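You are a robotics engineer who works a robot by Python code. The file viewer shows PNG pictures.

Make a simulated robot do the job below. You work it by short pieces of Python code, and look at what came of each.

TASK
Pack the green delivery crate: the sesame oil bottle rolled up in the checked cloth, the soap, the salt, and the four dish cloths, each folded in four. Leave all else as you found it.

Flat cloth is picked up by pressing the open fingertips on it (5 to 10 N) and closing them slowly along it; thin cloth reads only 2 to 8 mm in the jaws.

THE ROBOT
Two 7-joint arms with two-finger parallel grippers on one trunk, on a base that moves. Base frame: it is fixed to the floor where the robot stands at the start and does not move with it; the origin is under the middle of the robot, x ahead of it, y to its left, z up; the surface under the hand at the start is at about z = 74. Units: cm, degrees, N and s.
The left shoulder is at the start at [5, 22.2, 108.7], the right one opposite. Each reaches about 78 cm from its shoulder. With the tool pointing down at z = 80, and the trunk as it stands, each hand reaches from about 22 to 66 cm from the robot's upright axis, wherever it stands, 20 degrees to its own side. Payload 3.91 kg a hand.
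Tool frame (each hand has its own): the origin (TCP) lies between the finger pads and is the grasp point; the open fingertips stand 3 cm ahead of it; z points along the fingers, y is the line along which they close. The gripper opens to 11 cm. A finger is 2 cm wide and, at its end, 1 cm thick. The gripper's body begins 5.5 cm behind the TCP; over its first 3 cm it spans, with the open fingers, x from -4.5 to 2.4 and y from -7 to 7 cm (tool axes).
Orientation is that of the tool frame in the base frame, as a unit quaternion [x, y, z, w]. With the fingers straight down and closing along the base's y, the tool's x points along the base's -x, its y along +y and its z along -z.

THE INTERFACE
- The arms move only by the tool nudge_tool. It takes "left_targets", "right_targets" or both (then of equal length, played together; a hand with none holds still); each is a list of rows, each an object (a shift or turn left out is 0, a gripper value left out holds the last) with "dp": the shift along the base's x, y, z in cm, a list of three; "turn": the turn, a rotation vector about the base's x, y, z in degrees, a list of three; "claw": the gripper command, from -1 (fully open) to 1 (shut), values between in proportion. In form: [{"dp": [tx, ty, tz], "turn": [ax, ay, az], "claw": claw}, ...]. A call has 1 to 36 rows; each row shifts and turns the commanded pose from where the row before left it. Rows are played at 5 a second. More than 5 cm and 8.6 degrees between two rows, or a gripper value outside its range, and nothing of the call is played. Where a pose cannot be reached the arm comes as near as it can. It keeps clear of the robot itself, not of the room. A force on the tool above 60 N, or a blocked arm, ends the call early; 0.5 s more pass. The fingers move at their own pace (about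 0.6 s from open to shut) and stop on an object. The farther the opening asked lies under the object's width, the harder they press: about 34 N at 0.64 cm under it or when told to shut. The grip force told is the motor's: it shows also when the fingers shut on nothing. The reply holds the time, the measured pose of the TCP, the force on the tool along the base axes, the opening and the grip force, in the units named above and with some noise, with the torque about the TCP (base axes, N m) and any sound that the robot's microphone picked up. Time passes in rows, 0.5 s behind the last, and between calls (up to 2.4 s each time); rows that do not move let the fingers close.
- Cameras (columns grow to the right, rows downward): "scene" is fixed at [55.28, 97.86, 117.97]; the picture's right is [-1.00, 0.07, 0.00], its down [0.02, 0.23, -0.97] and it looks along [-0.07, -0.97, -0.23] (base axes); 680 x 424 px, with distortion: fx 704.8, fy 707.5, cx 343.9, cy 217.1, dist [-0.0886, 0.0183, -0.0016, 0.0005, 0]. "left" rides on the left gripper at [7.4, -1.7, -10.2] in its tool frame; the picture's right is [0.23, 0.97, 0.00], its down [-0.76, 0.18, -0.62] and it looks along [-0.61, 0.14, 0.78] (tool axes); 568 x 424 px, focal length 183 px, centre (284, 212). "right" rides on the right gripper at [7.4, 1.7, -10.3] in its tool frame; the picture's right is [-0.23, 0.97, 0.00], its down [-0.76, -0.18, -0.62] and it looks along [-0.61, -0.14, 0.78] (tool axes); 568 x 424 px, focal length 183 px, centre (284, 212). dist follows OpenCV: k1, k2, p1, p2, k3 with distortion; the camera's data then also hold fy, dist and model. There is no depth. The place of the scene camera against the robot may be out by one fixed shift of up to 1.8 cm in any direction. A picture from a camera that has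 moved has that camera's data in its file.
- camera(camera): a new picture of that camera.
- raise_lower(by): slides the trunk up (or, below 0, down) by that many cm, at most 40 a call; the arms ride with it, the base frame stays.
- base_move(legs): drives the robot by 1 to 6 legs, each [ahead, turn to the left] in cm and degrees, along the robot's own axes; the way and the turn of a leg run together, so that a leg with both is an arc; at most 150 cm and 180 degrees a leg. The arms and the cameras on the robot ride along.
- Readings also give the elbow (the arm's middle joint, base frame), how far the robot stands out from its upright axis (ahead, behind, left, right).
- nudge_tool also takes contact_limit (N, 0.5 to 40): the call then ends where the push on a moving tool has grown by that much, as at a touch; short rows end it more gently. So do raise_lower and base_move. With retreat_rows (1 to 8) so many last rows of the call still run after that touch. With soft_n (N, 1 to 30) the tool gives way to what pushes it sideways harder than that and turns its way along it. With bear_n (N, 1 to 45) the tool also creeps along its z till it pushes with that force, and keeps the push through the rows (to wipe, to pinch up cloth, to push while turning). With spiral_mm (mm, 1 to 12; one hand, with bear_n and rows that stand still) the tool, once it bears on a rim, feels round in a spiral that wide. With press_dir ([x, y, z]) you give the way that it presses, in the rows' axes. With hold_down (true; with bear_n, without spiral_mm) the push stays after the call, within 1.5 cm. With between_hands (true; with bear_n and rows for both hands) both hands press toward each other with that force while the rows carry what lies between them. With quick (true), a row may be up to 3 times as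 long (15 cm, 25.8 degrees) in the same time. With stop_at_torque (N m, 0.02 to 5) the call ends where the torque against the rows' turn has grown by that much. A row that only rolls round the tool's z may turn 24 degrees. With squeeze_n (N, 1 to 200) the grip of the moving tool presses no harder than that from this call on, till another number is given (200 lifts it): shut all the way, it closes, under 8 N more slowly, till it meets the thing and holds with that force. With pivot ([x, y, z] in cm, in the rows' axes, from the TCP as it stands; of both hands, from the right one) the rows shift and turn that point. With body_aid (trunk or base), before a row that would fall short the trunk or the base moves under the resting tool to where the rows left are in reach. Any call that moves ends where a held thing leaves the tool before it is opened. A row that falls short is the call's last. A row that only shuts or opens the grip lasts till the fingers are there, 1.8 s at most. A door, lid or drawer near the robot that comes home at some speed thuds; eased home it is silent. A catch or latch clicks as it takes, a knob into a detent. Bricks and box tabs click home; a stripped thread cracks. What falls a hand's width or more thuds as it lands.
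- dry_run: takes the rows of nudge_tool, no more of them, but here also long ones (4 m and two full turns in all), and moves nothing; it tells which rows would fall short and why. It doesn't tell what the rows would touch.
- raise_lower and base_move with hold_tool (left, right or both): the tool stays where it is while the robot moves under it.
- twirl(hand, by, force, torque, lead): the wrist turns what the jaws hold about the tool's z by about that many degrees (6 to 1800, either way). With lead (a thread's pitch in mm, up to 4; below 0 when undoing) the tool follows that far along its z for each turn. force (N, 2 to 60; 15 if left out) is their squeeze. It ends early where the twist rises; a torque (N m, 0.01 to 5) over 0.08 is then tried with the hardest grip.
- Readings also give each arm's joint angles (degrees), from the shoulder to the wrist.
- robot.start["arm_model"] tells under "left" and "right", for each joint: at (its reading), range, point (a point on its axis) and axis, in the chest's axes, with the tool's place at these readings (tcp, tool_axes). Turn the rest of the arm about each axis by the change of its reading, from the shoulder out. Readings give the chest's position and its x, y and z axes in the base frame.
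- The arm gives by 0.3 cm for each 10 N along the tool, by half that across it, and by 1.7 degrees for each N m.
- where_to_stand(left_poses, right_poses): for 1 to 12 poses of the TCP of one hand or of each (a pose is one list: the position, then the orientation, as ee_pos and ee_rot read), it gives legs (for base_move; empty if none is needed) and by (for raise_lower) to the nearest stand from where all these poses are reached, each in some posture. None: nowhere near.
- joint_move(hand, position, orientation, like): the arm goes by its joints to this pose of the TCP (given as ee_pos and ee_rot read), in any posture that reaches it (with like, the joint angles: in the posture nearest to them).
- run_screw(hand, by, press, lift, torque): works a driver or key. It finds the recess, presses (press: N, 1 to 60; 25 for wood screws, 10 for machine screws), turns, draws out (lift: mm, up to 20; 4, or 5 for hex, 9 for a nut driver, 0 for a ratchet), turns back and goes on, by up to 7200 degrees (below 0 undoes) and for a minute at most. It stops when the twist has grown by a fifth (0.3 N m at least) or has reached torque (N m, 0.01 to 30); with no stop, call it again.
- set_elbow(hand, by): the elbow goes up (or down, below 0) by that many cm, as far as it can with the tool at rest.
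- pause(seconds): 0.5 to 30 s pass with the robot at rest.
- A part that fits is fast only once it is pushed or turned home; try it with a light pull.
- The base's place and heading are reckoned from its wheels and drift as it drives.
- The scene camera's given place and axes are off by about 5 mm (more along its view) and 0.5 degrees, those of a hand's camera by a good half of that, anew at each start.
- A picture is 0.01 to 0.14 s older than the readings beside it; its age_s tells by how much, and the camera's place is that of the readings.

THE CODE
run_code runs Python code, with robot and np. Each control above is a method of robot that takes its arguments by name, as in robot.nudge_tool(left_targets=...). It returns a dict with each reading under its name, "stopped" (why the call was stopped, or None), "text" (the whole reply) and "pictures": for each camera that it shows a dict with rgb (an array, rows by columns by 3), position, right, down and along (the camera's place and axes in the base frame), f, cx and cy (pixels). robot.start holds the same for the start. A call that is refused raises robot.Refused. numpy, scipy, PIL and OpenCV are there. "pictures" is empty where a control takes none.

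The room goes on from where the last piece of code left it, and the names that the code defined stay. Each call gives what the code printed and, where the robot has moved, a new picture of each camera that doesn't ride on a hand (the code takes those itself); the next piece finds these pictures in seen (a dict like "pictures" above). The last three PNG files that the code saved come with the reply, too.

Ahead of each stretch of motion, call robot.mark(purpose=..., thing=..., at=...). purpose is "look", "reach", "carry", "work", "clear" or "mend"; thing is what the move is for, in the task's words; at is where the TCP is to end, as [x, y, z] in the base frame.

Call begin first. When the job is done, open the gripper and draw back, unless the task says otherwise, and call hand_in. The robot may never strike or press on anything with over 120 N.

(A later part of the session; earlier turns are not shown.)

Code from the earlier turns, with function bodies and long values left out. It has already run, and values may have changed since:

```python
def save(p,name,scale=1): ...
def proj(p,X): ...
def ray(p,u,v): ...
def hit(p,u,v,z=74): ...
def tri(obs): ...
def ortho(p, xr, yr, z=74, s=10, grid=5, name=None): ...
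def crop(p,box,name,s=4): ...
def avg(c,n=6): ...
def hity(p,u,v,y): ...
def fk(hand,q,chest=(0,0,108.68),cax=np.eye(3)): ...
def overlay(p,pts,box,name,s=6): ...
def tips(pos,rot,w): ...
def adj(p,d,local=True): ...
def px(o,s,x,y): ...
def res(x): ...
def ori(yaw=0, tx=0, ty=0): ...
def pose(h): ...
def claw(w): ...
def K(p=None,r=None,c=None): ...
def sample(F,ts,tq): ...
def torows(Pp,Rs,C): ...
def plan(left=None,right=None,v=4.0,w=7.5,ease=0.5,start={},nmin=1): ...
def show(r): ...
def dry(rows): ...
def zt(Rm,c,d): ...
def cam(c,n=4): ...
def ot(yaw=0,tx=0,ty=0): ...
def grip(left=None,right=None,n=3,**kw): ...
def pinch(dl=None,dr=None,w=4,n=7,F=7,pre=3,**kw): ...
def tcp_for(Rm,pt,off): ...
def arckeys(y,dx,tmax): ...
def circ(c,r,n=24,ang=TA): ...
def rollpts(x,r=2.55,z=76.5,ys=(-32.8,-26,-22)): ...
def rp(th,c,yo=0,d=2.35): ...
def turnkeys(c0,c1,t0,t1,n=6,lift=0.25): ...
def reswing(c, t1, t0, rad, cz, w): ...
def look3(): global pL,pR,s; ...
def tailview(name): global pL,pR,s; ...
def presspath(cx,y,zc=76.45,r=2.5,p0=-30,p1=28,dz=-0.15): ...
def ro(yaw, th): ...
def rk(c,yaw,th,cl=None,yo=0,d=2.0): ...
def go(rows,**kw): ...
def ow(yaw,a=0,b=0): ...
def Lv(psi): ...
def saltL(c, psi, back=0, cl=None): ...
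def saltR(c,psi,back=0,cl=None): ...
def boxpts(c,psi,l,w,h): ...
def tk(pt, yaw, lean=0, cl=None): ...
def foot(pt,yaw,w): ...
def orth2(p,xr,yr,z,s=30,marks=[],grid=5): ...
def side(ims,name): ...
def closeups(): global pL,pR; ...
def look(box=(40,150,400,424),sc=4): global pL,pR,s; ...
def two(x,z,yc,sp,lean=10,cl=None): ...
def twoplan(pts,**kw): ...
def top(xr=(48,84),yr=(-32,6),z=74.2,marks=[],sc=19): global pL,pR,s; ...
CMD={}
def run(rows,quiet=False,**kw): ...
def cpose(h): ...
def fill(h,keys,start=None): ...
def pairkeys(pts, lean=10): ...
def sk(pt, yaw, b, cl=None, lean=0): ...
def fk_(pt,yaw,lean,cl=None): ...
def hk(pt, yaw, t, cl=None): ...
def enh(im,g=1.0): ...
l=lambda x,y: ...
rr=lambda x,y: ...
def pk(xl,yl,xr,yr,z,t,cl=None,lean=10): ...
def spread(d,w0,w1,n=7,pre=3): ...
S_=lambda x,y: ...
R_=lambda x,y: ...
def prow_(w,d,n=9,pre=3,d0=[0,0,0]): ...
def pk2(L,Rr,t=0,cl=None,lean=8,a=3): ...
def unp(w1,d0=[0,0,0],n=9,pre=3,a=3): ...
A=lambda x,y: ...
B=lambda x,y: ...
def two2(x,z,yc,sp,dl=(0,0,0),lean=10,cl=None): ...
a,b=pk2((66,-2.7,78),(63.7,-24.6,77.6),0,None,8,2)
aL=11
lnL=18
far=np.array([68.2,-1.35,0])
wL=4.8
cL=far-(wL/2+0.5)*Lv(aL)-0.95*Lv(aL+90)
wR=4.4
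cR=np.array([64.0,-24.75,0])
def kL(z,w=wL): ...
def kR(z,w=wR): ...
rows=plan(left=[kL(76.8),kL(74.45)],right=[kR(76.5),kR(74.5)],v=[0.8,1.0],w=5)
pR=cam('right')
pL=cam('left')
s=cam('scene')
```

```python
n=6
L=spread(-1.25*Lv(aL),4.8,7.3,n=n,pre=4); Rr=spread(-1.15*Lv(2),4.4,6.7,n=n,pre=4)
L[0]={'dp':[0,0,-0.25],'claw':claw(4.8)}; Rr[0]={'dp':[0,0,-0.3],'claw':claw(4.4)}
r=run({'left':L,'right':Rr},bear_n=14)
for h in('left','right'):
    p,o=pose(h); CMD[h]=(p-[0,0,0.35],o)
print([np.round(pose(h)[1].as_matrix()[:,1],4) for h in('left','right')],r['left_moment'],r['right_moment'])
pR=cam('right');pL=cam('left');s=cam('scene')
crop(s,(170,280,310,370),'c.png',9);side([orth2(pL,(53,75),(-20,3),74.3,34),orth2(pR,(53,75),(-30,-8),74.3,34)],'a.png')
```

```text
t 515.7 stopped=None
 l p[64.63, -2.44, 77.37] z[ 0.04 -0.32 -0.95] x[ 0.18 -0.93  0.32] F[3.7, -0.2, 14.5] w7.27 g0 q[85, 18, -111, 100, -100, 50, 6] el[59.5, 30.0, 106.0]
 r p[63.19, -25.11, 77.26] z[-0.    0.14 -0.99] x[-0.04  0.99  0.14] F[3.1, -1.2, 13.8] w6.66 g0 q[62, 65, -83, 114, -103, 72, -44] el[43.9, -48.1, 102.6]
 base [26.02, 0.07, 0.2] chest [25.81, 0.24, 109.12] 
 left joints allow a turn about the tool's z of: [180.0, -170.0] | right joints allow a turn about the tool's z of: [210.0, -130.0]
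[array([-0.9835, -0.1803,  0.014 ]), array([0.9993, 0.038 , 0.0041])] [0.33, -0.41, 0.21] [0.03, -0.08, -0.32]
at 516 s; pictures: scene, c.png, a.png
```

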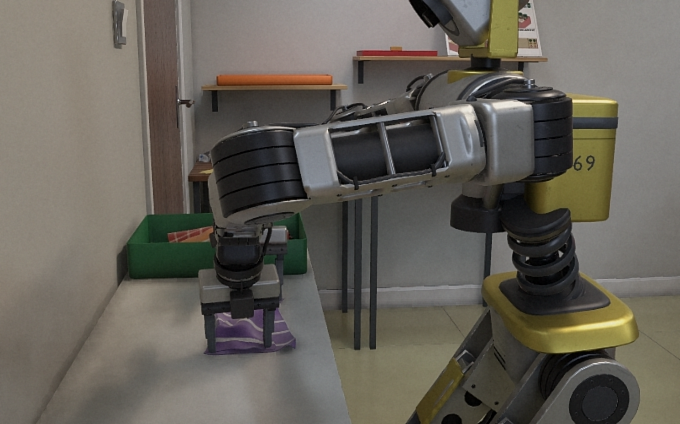

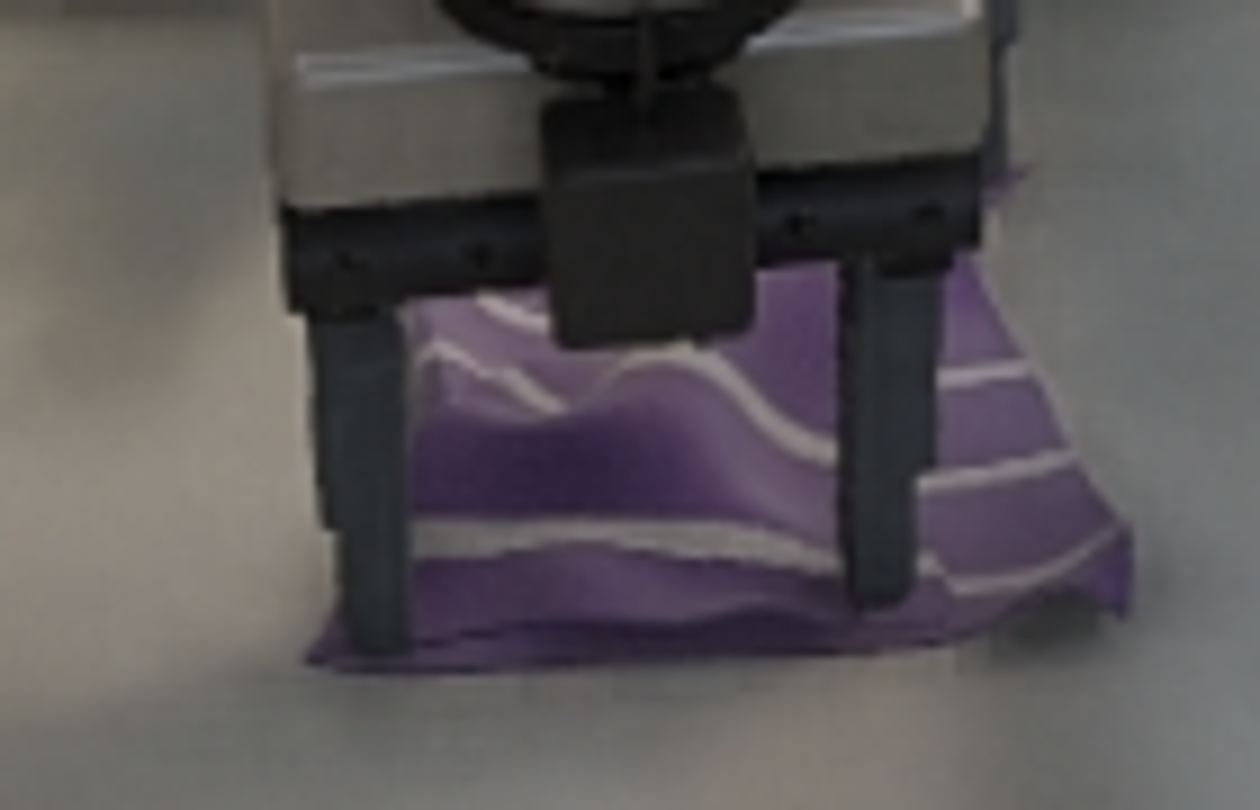

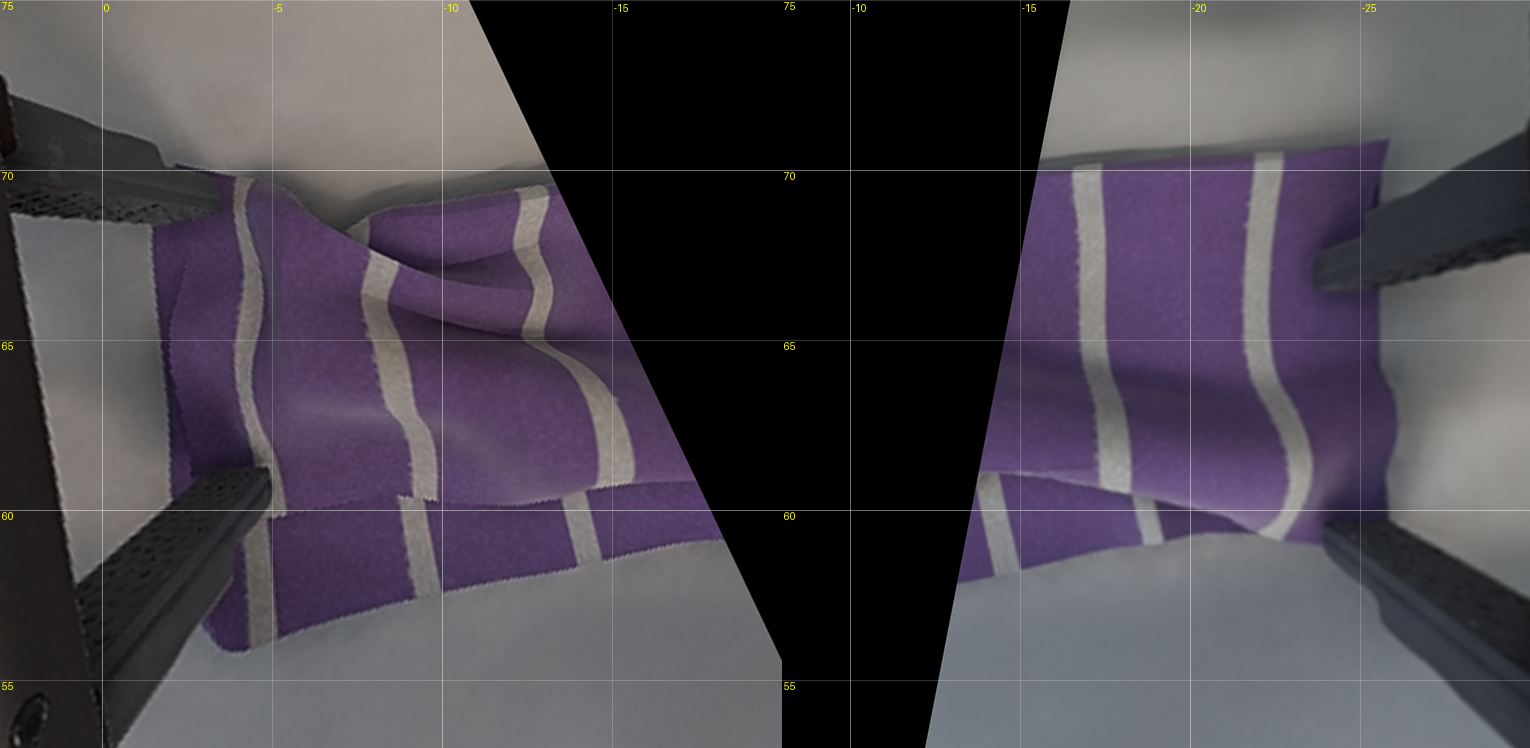

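```python
n=6
L=spread(-1.45*Lv(aL),7.3,10.0,n=n,pre=1); Rr=[{'claw':claw(6.7)}]*4+[{'dp':(-0.17*Lv(2)).tolist(),'claw':claw(x)} for x in (7.05,7.4,7.7)]
r=run({'left':L,'right':Rr},bear_n=13)
for h in('left','right'):
    p,o=pose(h); CMD[h]=(p-[0,0,0.35],o)
print([np.round(pose(h)[1].as_matrix()[:,1],4) for h in('left','right')],r['left_moment'],r['right_moment'])
pR=cam('right');pL=cam('left');s=cam('scene')
crop(s,(170,280,310,370),'c.png',9);side([orth2(pL,(53,75),(-20,3),74.3,34),orth2(pR,(53,75),(-30,-8),74.3,34)],'a.png')
```

```text
t 517.5 stopped=None
 l p[63.15, -2.78, 77.37] z[ 0.05 -0.31 -0.95] x[ 0.18 -0.93  0.31] F[4.6, -0.3, 14.3] w9.94 g0 q[85, 18, -111, 103, -103, 51, 10] el[59.5, 29.8, 106.0]
 r p[62.64, -25.12, 77.26] z[-0.    0.14 -0.99] x[-0.04  0.99  0.14] F[2.8, -1.3, 10.6] w7.63 g0 q[62, 66, -83, 115, -103, 72, -43] el[43.6, -48.3, 102.7]
 base [26.02, 0.07, 0.2] chest [25.81, 0.22, 109.11] 
 left joints allow a turn about the tool's z of: [180.0, -170.0] | right joints allow a turn about the tool's z of: [210.0, -130.0]
[array([-0.9832, -0.1824,  0.0094]), array([0.9993, 0.0382, 0.0013])] [0.27, -0.15, -0.02] [0.13, -0.35, -0.31]
at 518 s; pictures: scene, c.png, a.png
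```

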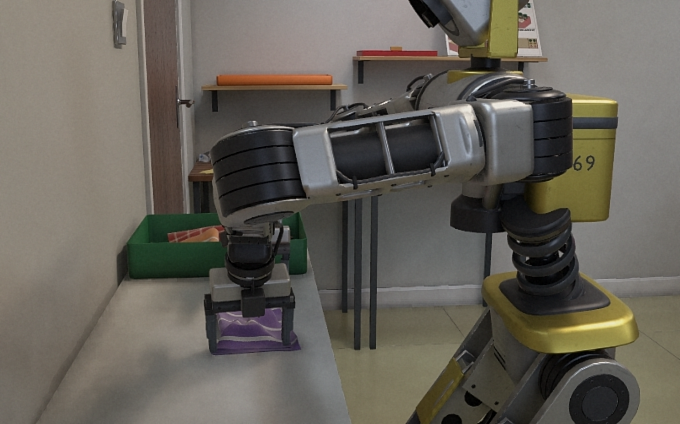

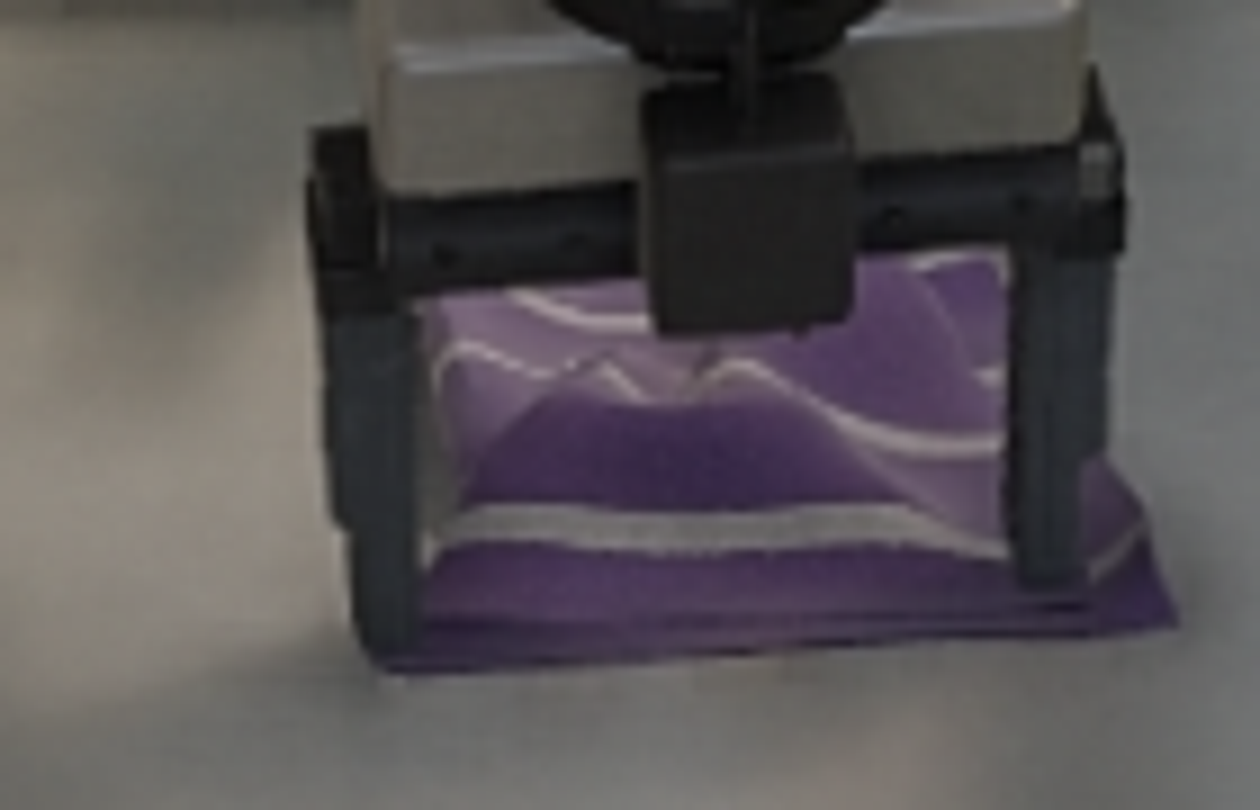

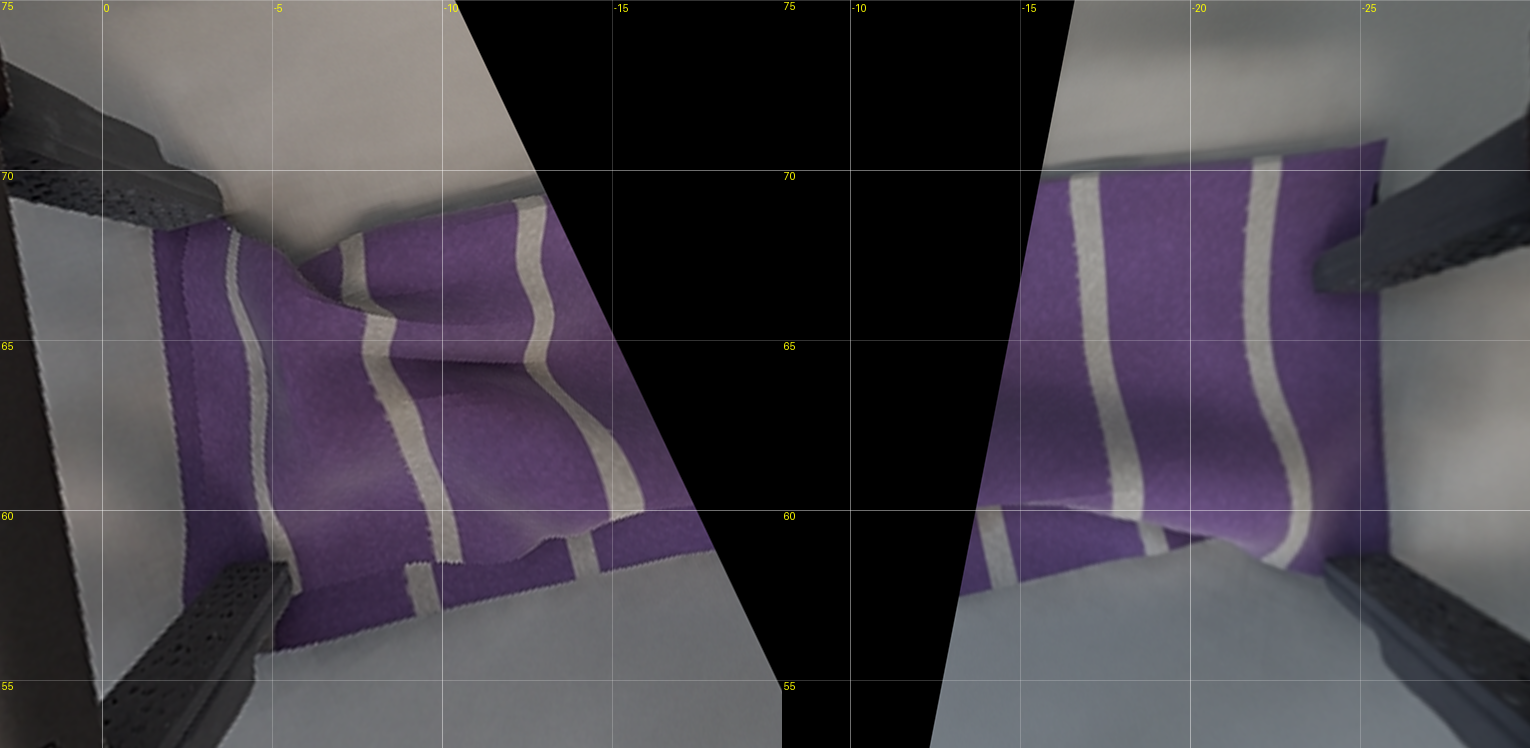

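```python
robot.mark(purpose="reach",thing="left end of the half-folded purple cloth",at=[62,-8,86])
pl,ol=pose('left');pr,orr=pose('right')
kl=[K(pl+[0,0.5,2.5],ol,claw(9.9)),tk([61,8,83],96,16,claw(8)),tk([58,20,87],90,12,claw(6))]
kr=[K(pr+[0,0,2.5],orr,claw(7.6)),tk([62.5,-20,81],-86,5,claw(6)),tk([62,-12,83],-84,-2,claw(4.7))]
rows=plan(left=kl,right=kr,v=[1.3,3,3])
r=go(rows)
pR=cam('right',8);pL=cam('left',8);s=cam('scene',8)
crop(s,(170,280,310,370),'c.png',9);side([orth2(pL,(52,75),(-28,3),74.3,28),orth2(pR,(52,75),(-28,3),74.3,28)],'a.png')
crop(pR,(134,20,434,240),'b.png',4)
```

```text
12 rows: every row is in reach
t 520.5 stopped=None
 l p[57.67, 20.64, 89.77] z[-0.02 -0.2  -0.98] x[ 0.   -0.98  0.2 ] F[-0.4, -1.5, 0.0] w5.90 g0 q[106, 67, -109, 132, -82, 73, -28] el[43.6, 49.2, 111.9]
 r p[61.74, -11.95, 85.78] z[-0.01 -0.04 -1.  ] x[-0.1   0.99 -0.04] F[-0.8, 0.7, 0.9] w4.86 g0 q[76, 39, -82, 119, -100, 97, -16] el[54.8, -39.1, 103.0]
 base [26.02, 0.07, 0.2] chest [25.9, 0.18, 108.86] 
 left joints allow a turn about the tool's z of: [140.0, -200.0] | right joints allow a turn about the tool's z of: [190.0, -150.0]
at 521 s; pictures: scene, c.png, a.png, b.png
```

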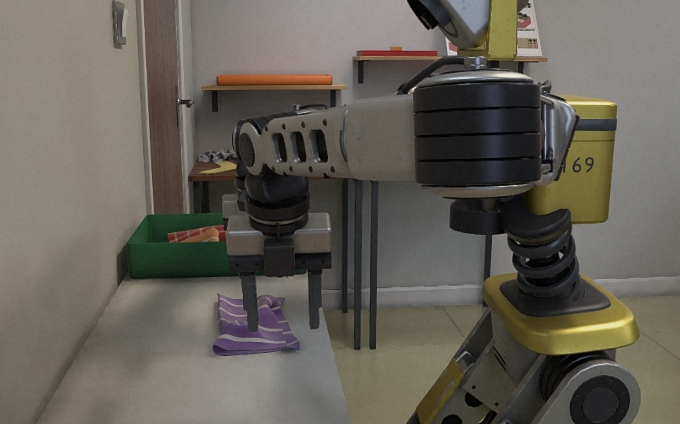

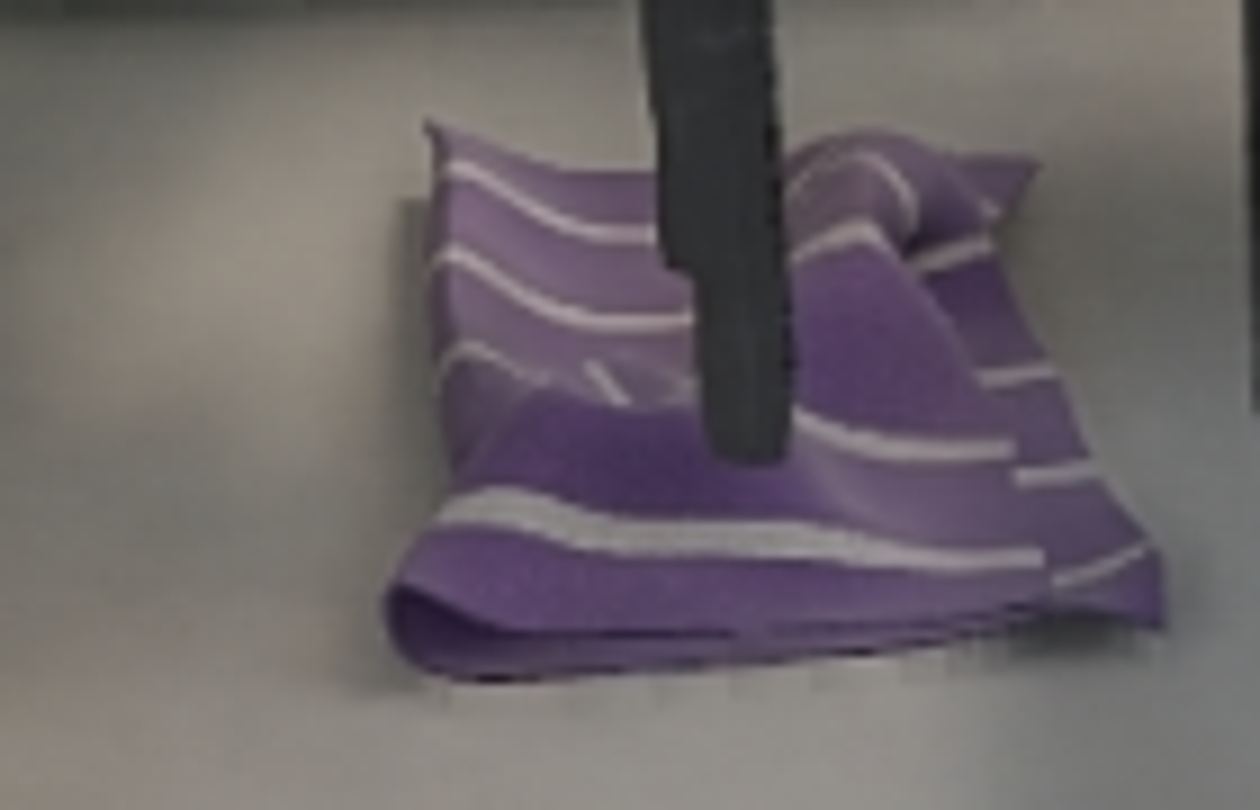

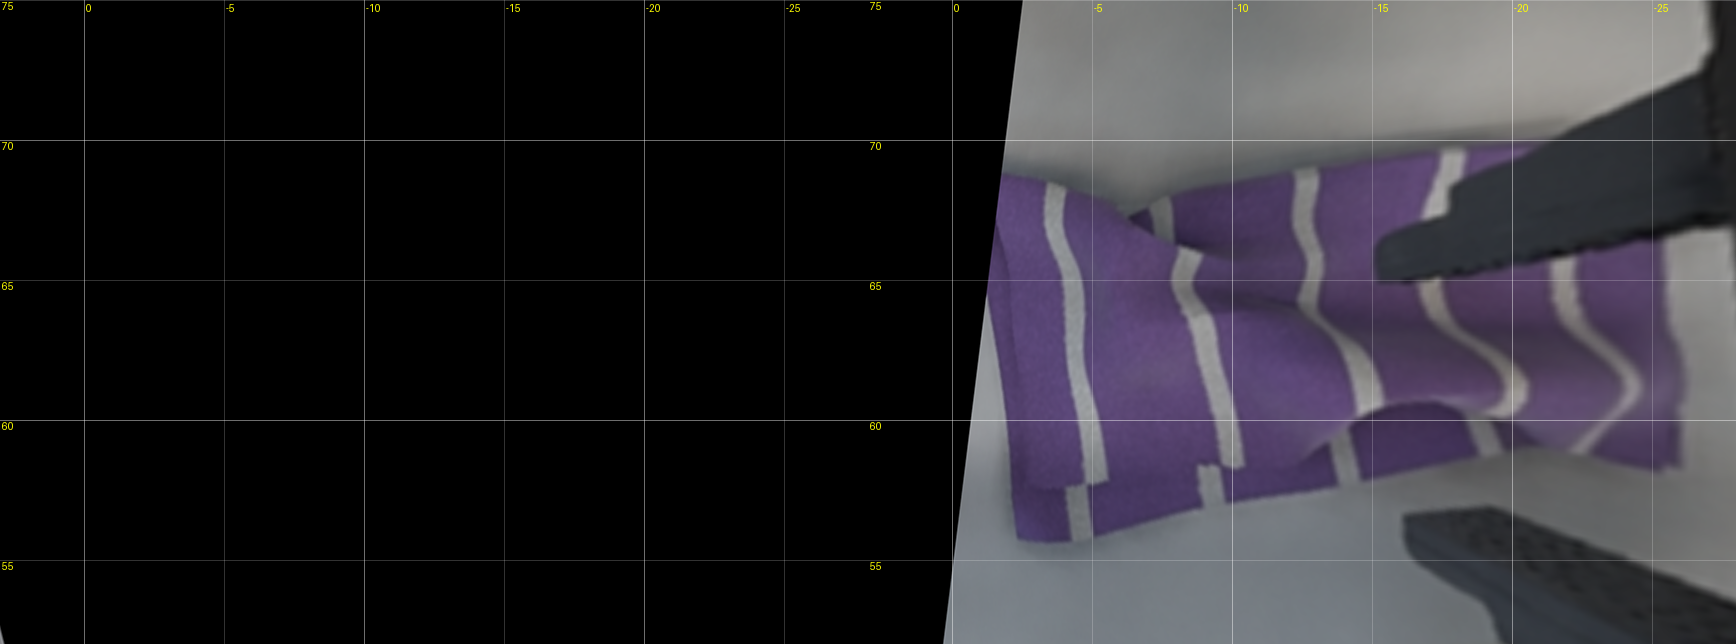

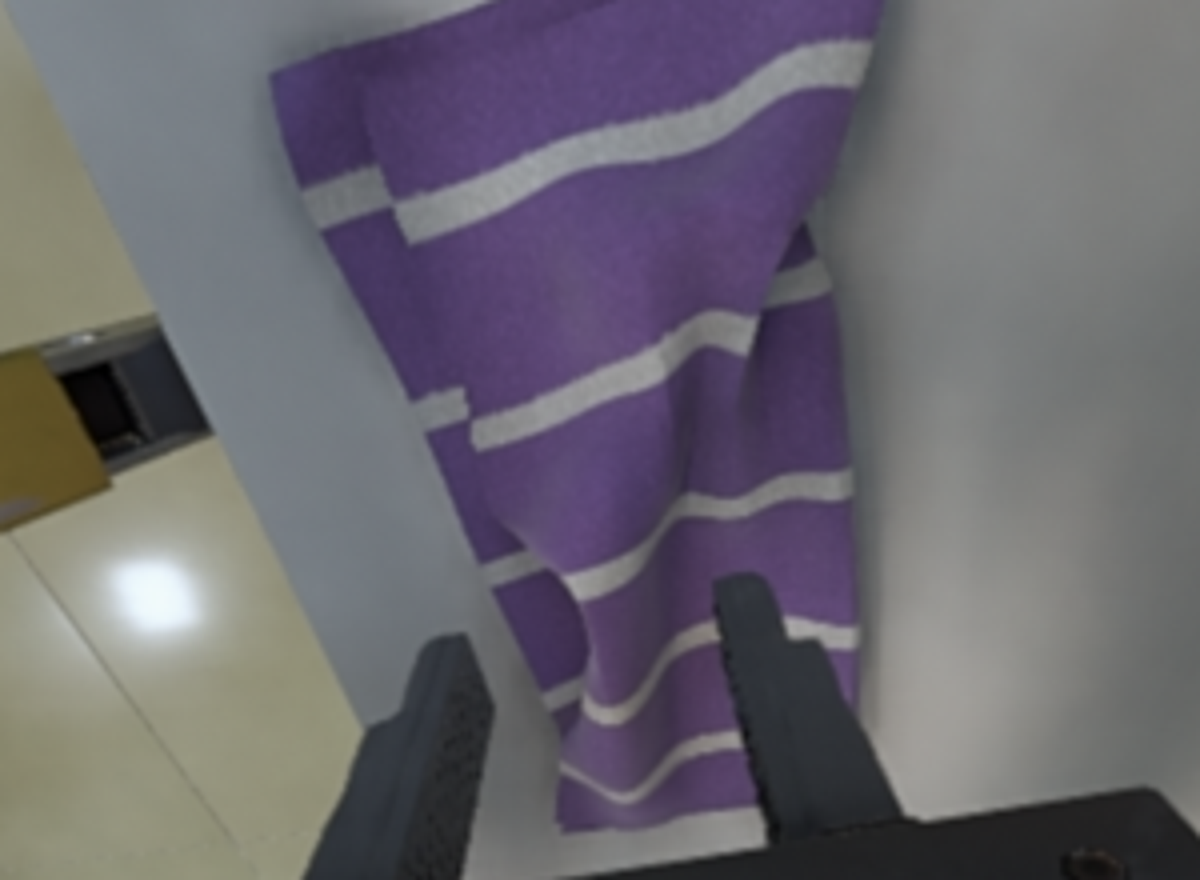

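```python
robot.mark(purpose="reach",thing="middle of the half-folded purple cloth",at=[63.8,-12.9,77.5])
YP=7.6; cP=np.array([63.8,-12.95,0]); wP=9
rows=plan(right=[tk(cP+[-0.8,0.3,81.5],-40,0,claw(7.5)),tk(cP+[0,0,78.3],YP-4,0,claw(wP)),tk(cP+[0,0,77.3],YP,0,claw(wP))],v=2,w=7.8)
r=go(rows)
pR=cam('right',8);s=cam('scene',8)
crop(s,(170,280,310,370),'c.png',9);orth2(pR,(52,75),(-28,3),74.3,34,foot(cP+[0,0,74],YP,wP)).save('a.png')
crop(pR,(84,20,484,240),'b.png',3)
print(pose('right')[1].as_matrix())
```

```text
13 rows: every row is in reach
t 523.7 stopped=None
 l p[57.68, 20.63, 89.76] z[-0.02 -0.2  -0.98] x[ 0.   -0.98  0.2 ] F[-0.5, -1.3, -0.3] w5.90 g0 q[106, 67, -109, 132, -82, 73, -28] el[43.6, 49.2, 111.9]
 r p[63.8, -12.95, 80.23] z[-0.  0. -1.] x[-0.99 -0.14  0.  ] F[-0.1, -0.8, 0.8] w9.07 g0 q[74, 41, -90, 114, -106, 85, -114] el[53.9, -39.9, 102.1]
 base [26.02, 0.07, 0.2] chest [25.9, 0.18, 108.86] 
 right joints allow a turn about the tool's z of: [300.0, -60.0]
[[-0.99075585 -0.13563814 -0.00226657]
 [-0.13564614  0.99074986  0.00385356]
 [ 0.00172291  0.00412539 -0.99999001]]
at 524 s; pictures: scene, c.png, a.png, b.png
```

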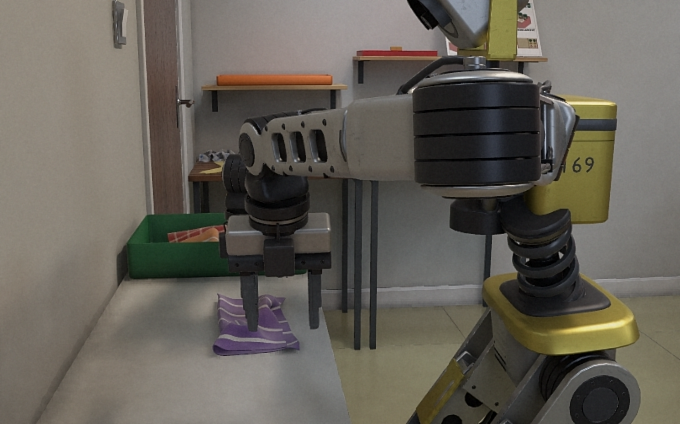

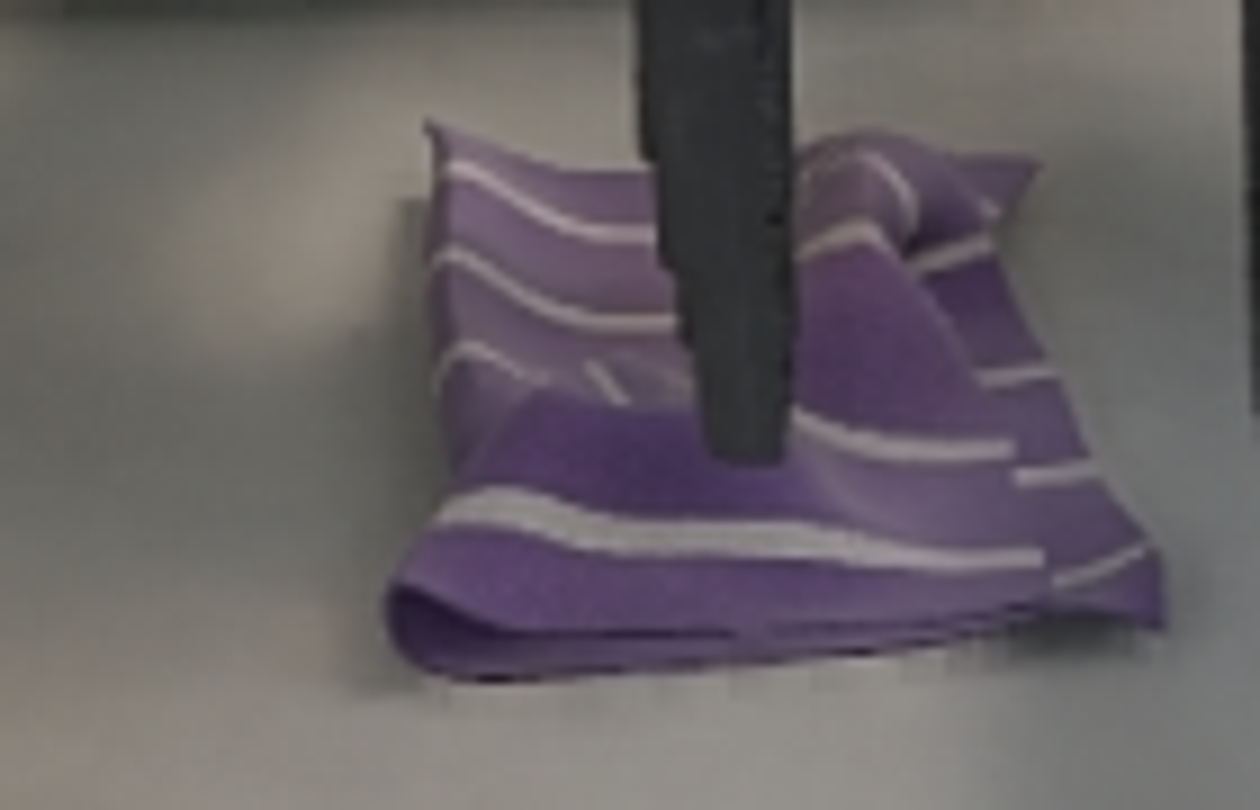

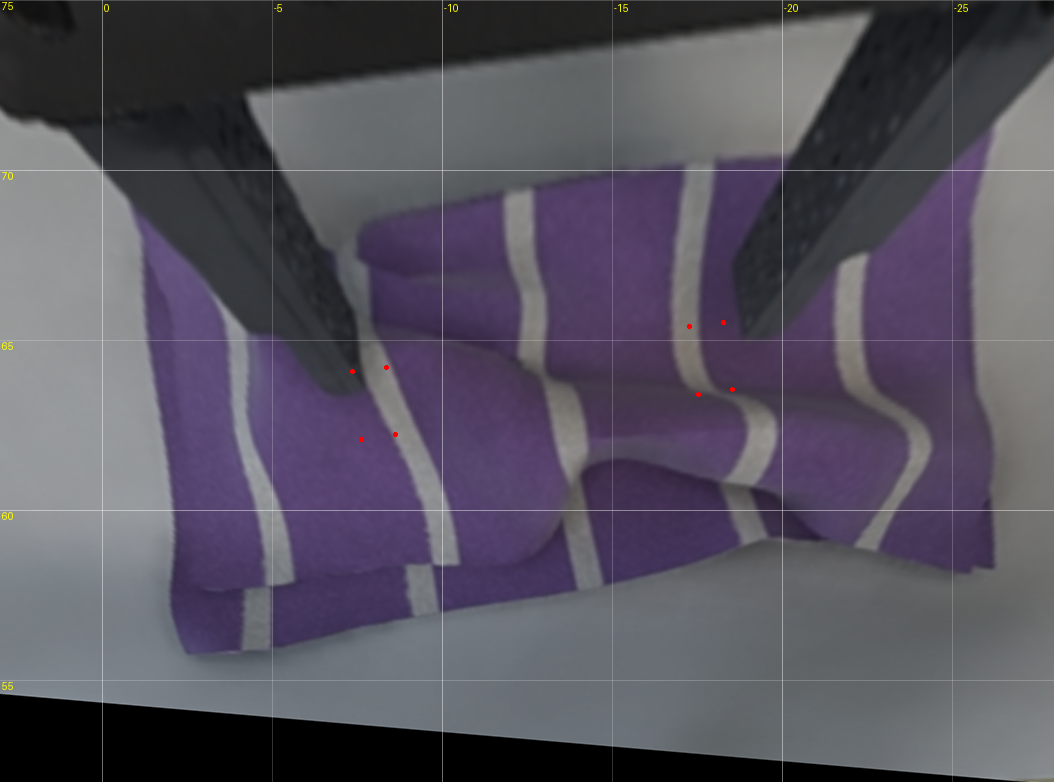

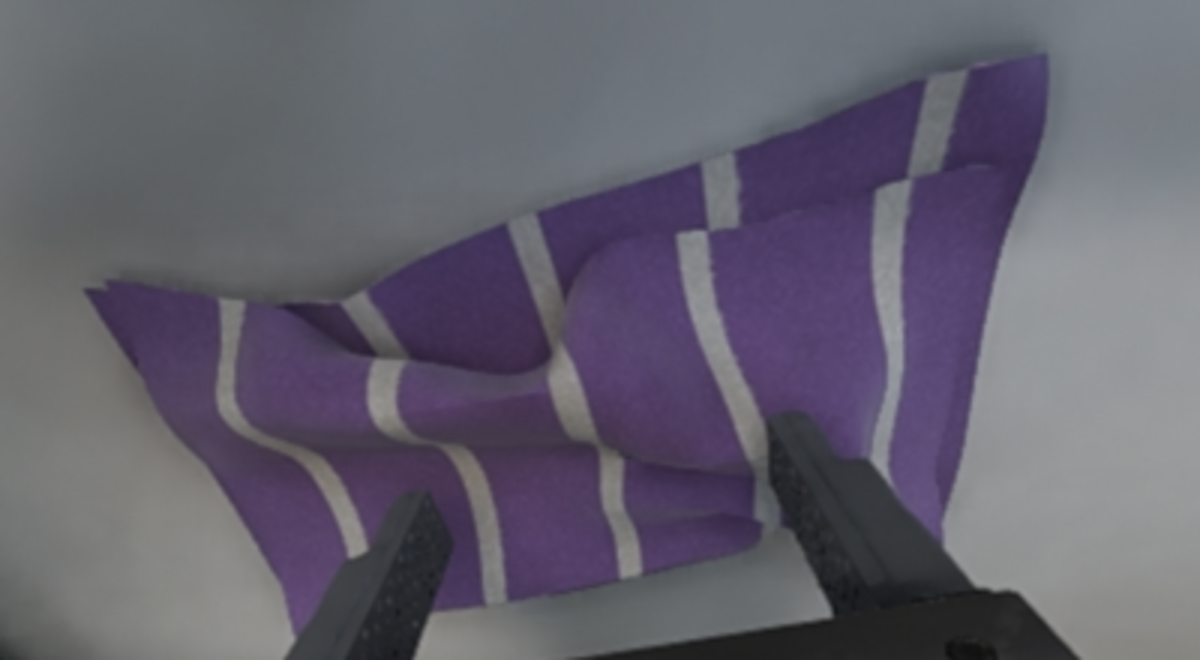

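```python
rows=plan(right=[tk(cP+[0,0,74.45],YP,0,claw(wP))],v=1.0)
r=go(rows)
robot.mark(purpose="work",thing="gather the middle of the purple cloth for the second fold",at=[63.8,-12.9,77.3])
r=run({'right':[{'dp':[0,0,-0.2],'claw':claw(9)}]+[{'claw':claw(9)}]*2+[{'claw':claw(x)} for x in (8.3,7.6,6.9,6.2,5.5)]},bear_n=9)
p,o=pose('right'); CMD['right']=(p-[0,0,0.25],o)
pR=cam('right',6);s=cam('scene',6)
crop(s,(170,280,310,370),'c.png',9);orth2(pR,(52,75),(-28,3),74.3,34).save('a.png')
crop(pR,(84,20,484,240),'b.png',3)
```

```text
4 rows: every row is in reach
t 525.1 stopped=None
 l p[57.68, 20.63, 89.76] z[-0.02 -0.2  -0.98] x[ 0.   -0.98  0.2 ] F[-0.6, -1.5, 0.1] w5.90 g0 q[106, 67, -109, 132, -82, 73, -28] el[43.6, 49.2, 111.9]
 r p[63.79, -12.91, 77.45] z[-0.   -0.01 -1.  ] x[-0.99 -0.13  0.  ] F[-1.1, 0.3, 1.6] w8.78 g0 q[71, 40, -92, 111, -109, 83, -114] el[53.8, -39.5, 100.9]
 base [26.02, 0.07, 0.2] chest [25.9, 0.17, 108.86] 
 right joints allow a turn about the tool's z of: [300.0, -60.0]
t 527.9 stopped=None
 l p[57.63, 20.65, 89.75] z[-0.02 -0.2  -0.98] x[ 0.   -0.98  0.2 ] F[-0.3, -1.3, -0.1] w5.90 g0 q[106, 67, -109, 132, -82, 73, -28] el[43.6, 49.2, 111.9]
 r p[63.85, -12.91, 77.18] z[ 0.  0. -1.] x[-0.99 -0.14 -0.  ] F[0.0, -0.2, 9.0] w5.26 g1 q[70, 40, -92, 111, -109, 82, -115] el[53.7, -39.6, 100.7]
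 base [26.02, 0.07, 0.2] chest [25.86, 0.19, 108.86] 
 right joints allow a turn about the tool's z of: [310.0, -60.0]
at 528 s; pictures: scene, c.png, a.png, b.png
```

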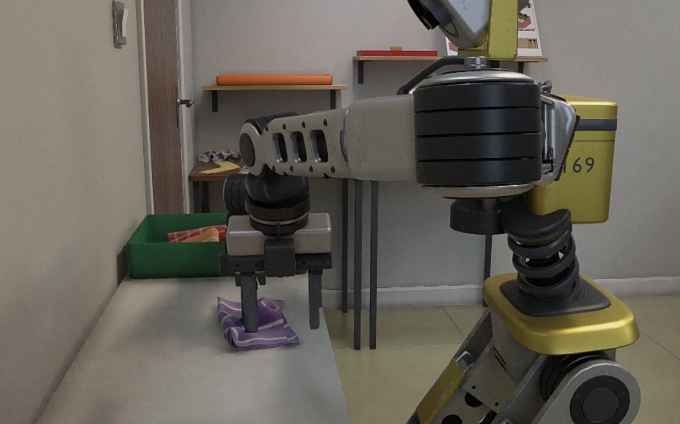

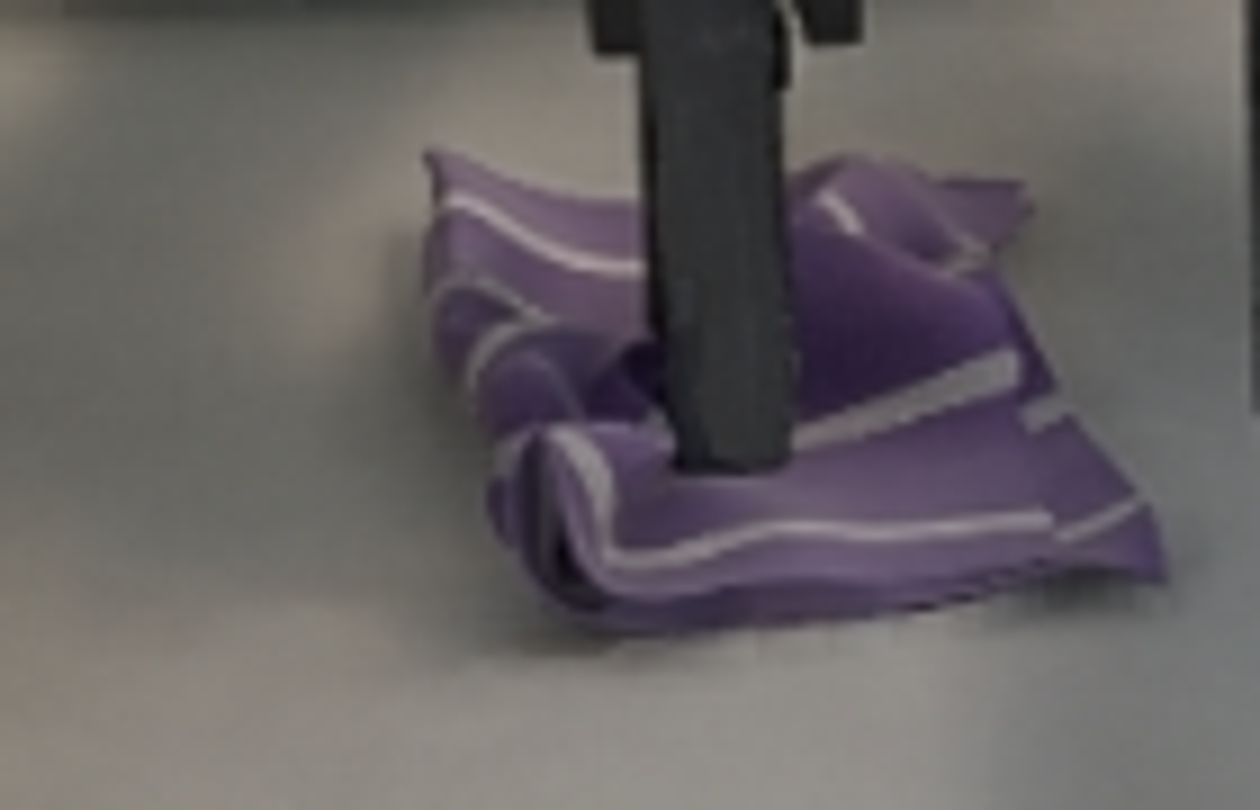

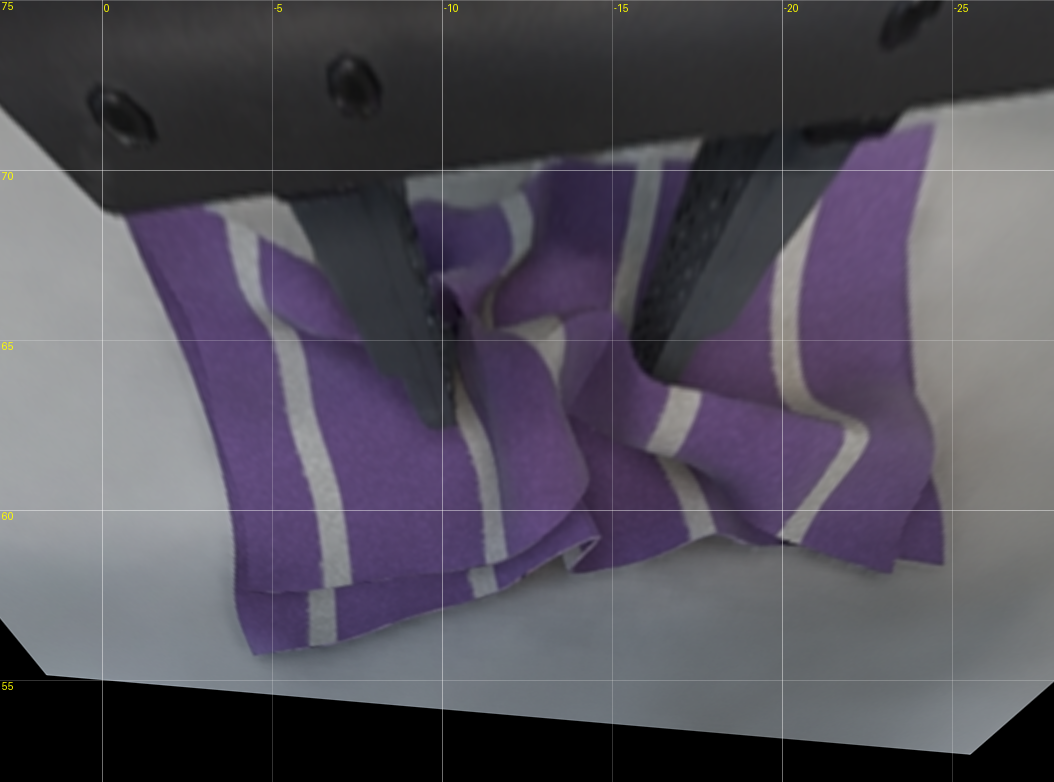

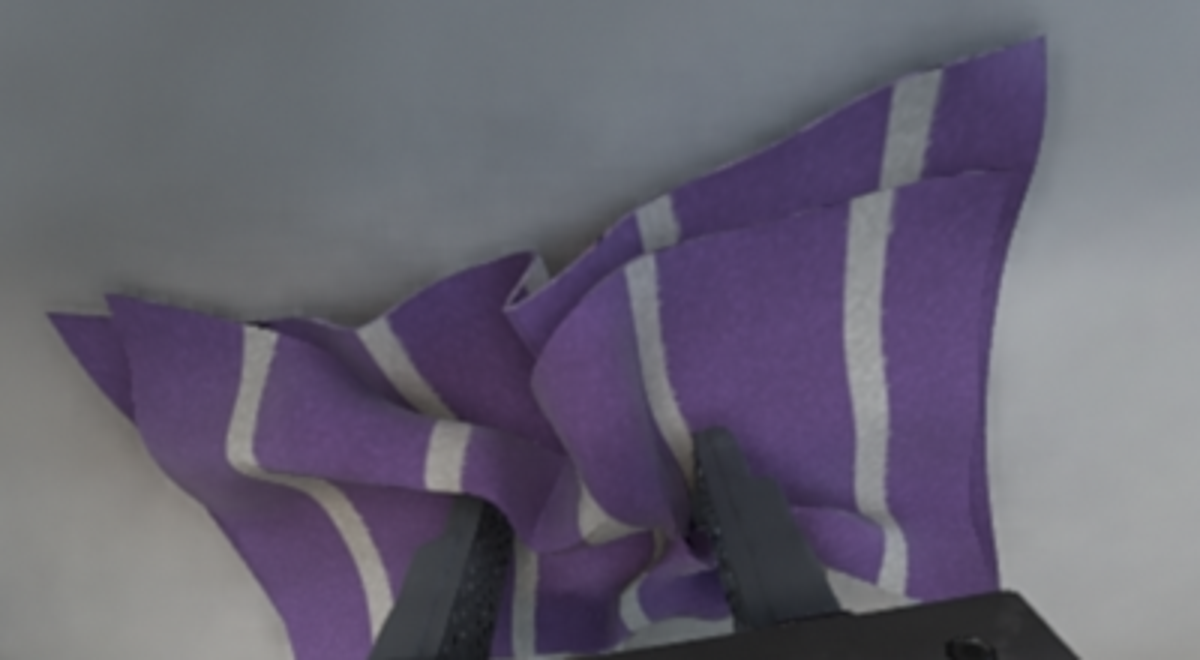

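```python
robot.mark(purpose="mend",thing="stretch the crumpled middle of the purple cloth flat again",at=[63.8,-12.9,77.3])
r=run({'right':[{'claw':claw(5.5)}]+[{'claw':claw(x)} for x in (6.4,7.3,8.2,9.1,10.0,10.8)]},bear_n=10)
p,o=pose('right'); CMD['right']=(p-[0,0,0.25],o)
pR=cam('right',6);s=cam('scene',6)
crop(s,(170,280,310,370),'c.png',9);orth2(pR,(52,75),(-28,3),74.3,34).save('a.png')
```

```text
t 530.7 stopped=None
 l p[57.62, 20.67, 89.76] z[-0.02 -0.2  -0.98] x[ 0.   -0.98  0.2 ] F[-0.4, -1.4, -0.1] w5.90 g0 q[106, 67, -109, 132, -82, 73, -28] el[43.6, 49.2, 111.9]
 r p[63.85, -12.89, 77.18] z[ 0.01  0.   -1.  ] x[-0.99 -0.14 -0.01] F[-1.5, 2.4, 10.9] w10.73 g0 q[70, 40, -92, 111, -110, 82, -115] el[53.7, -39.6, 100.7]
 base [26.02, 0.07, 0.2] chest [25.84, 0.21, 108.86] 
 right joints allow a turn about the tool's z of: [310.0, -60.0]
at 531 s; pictures: scene, c.png, a.png
```

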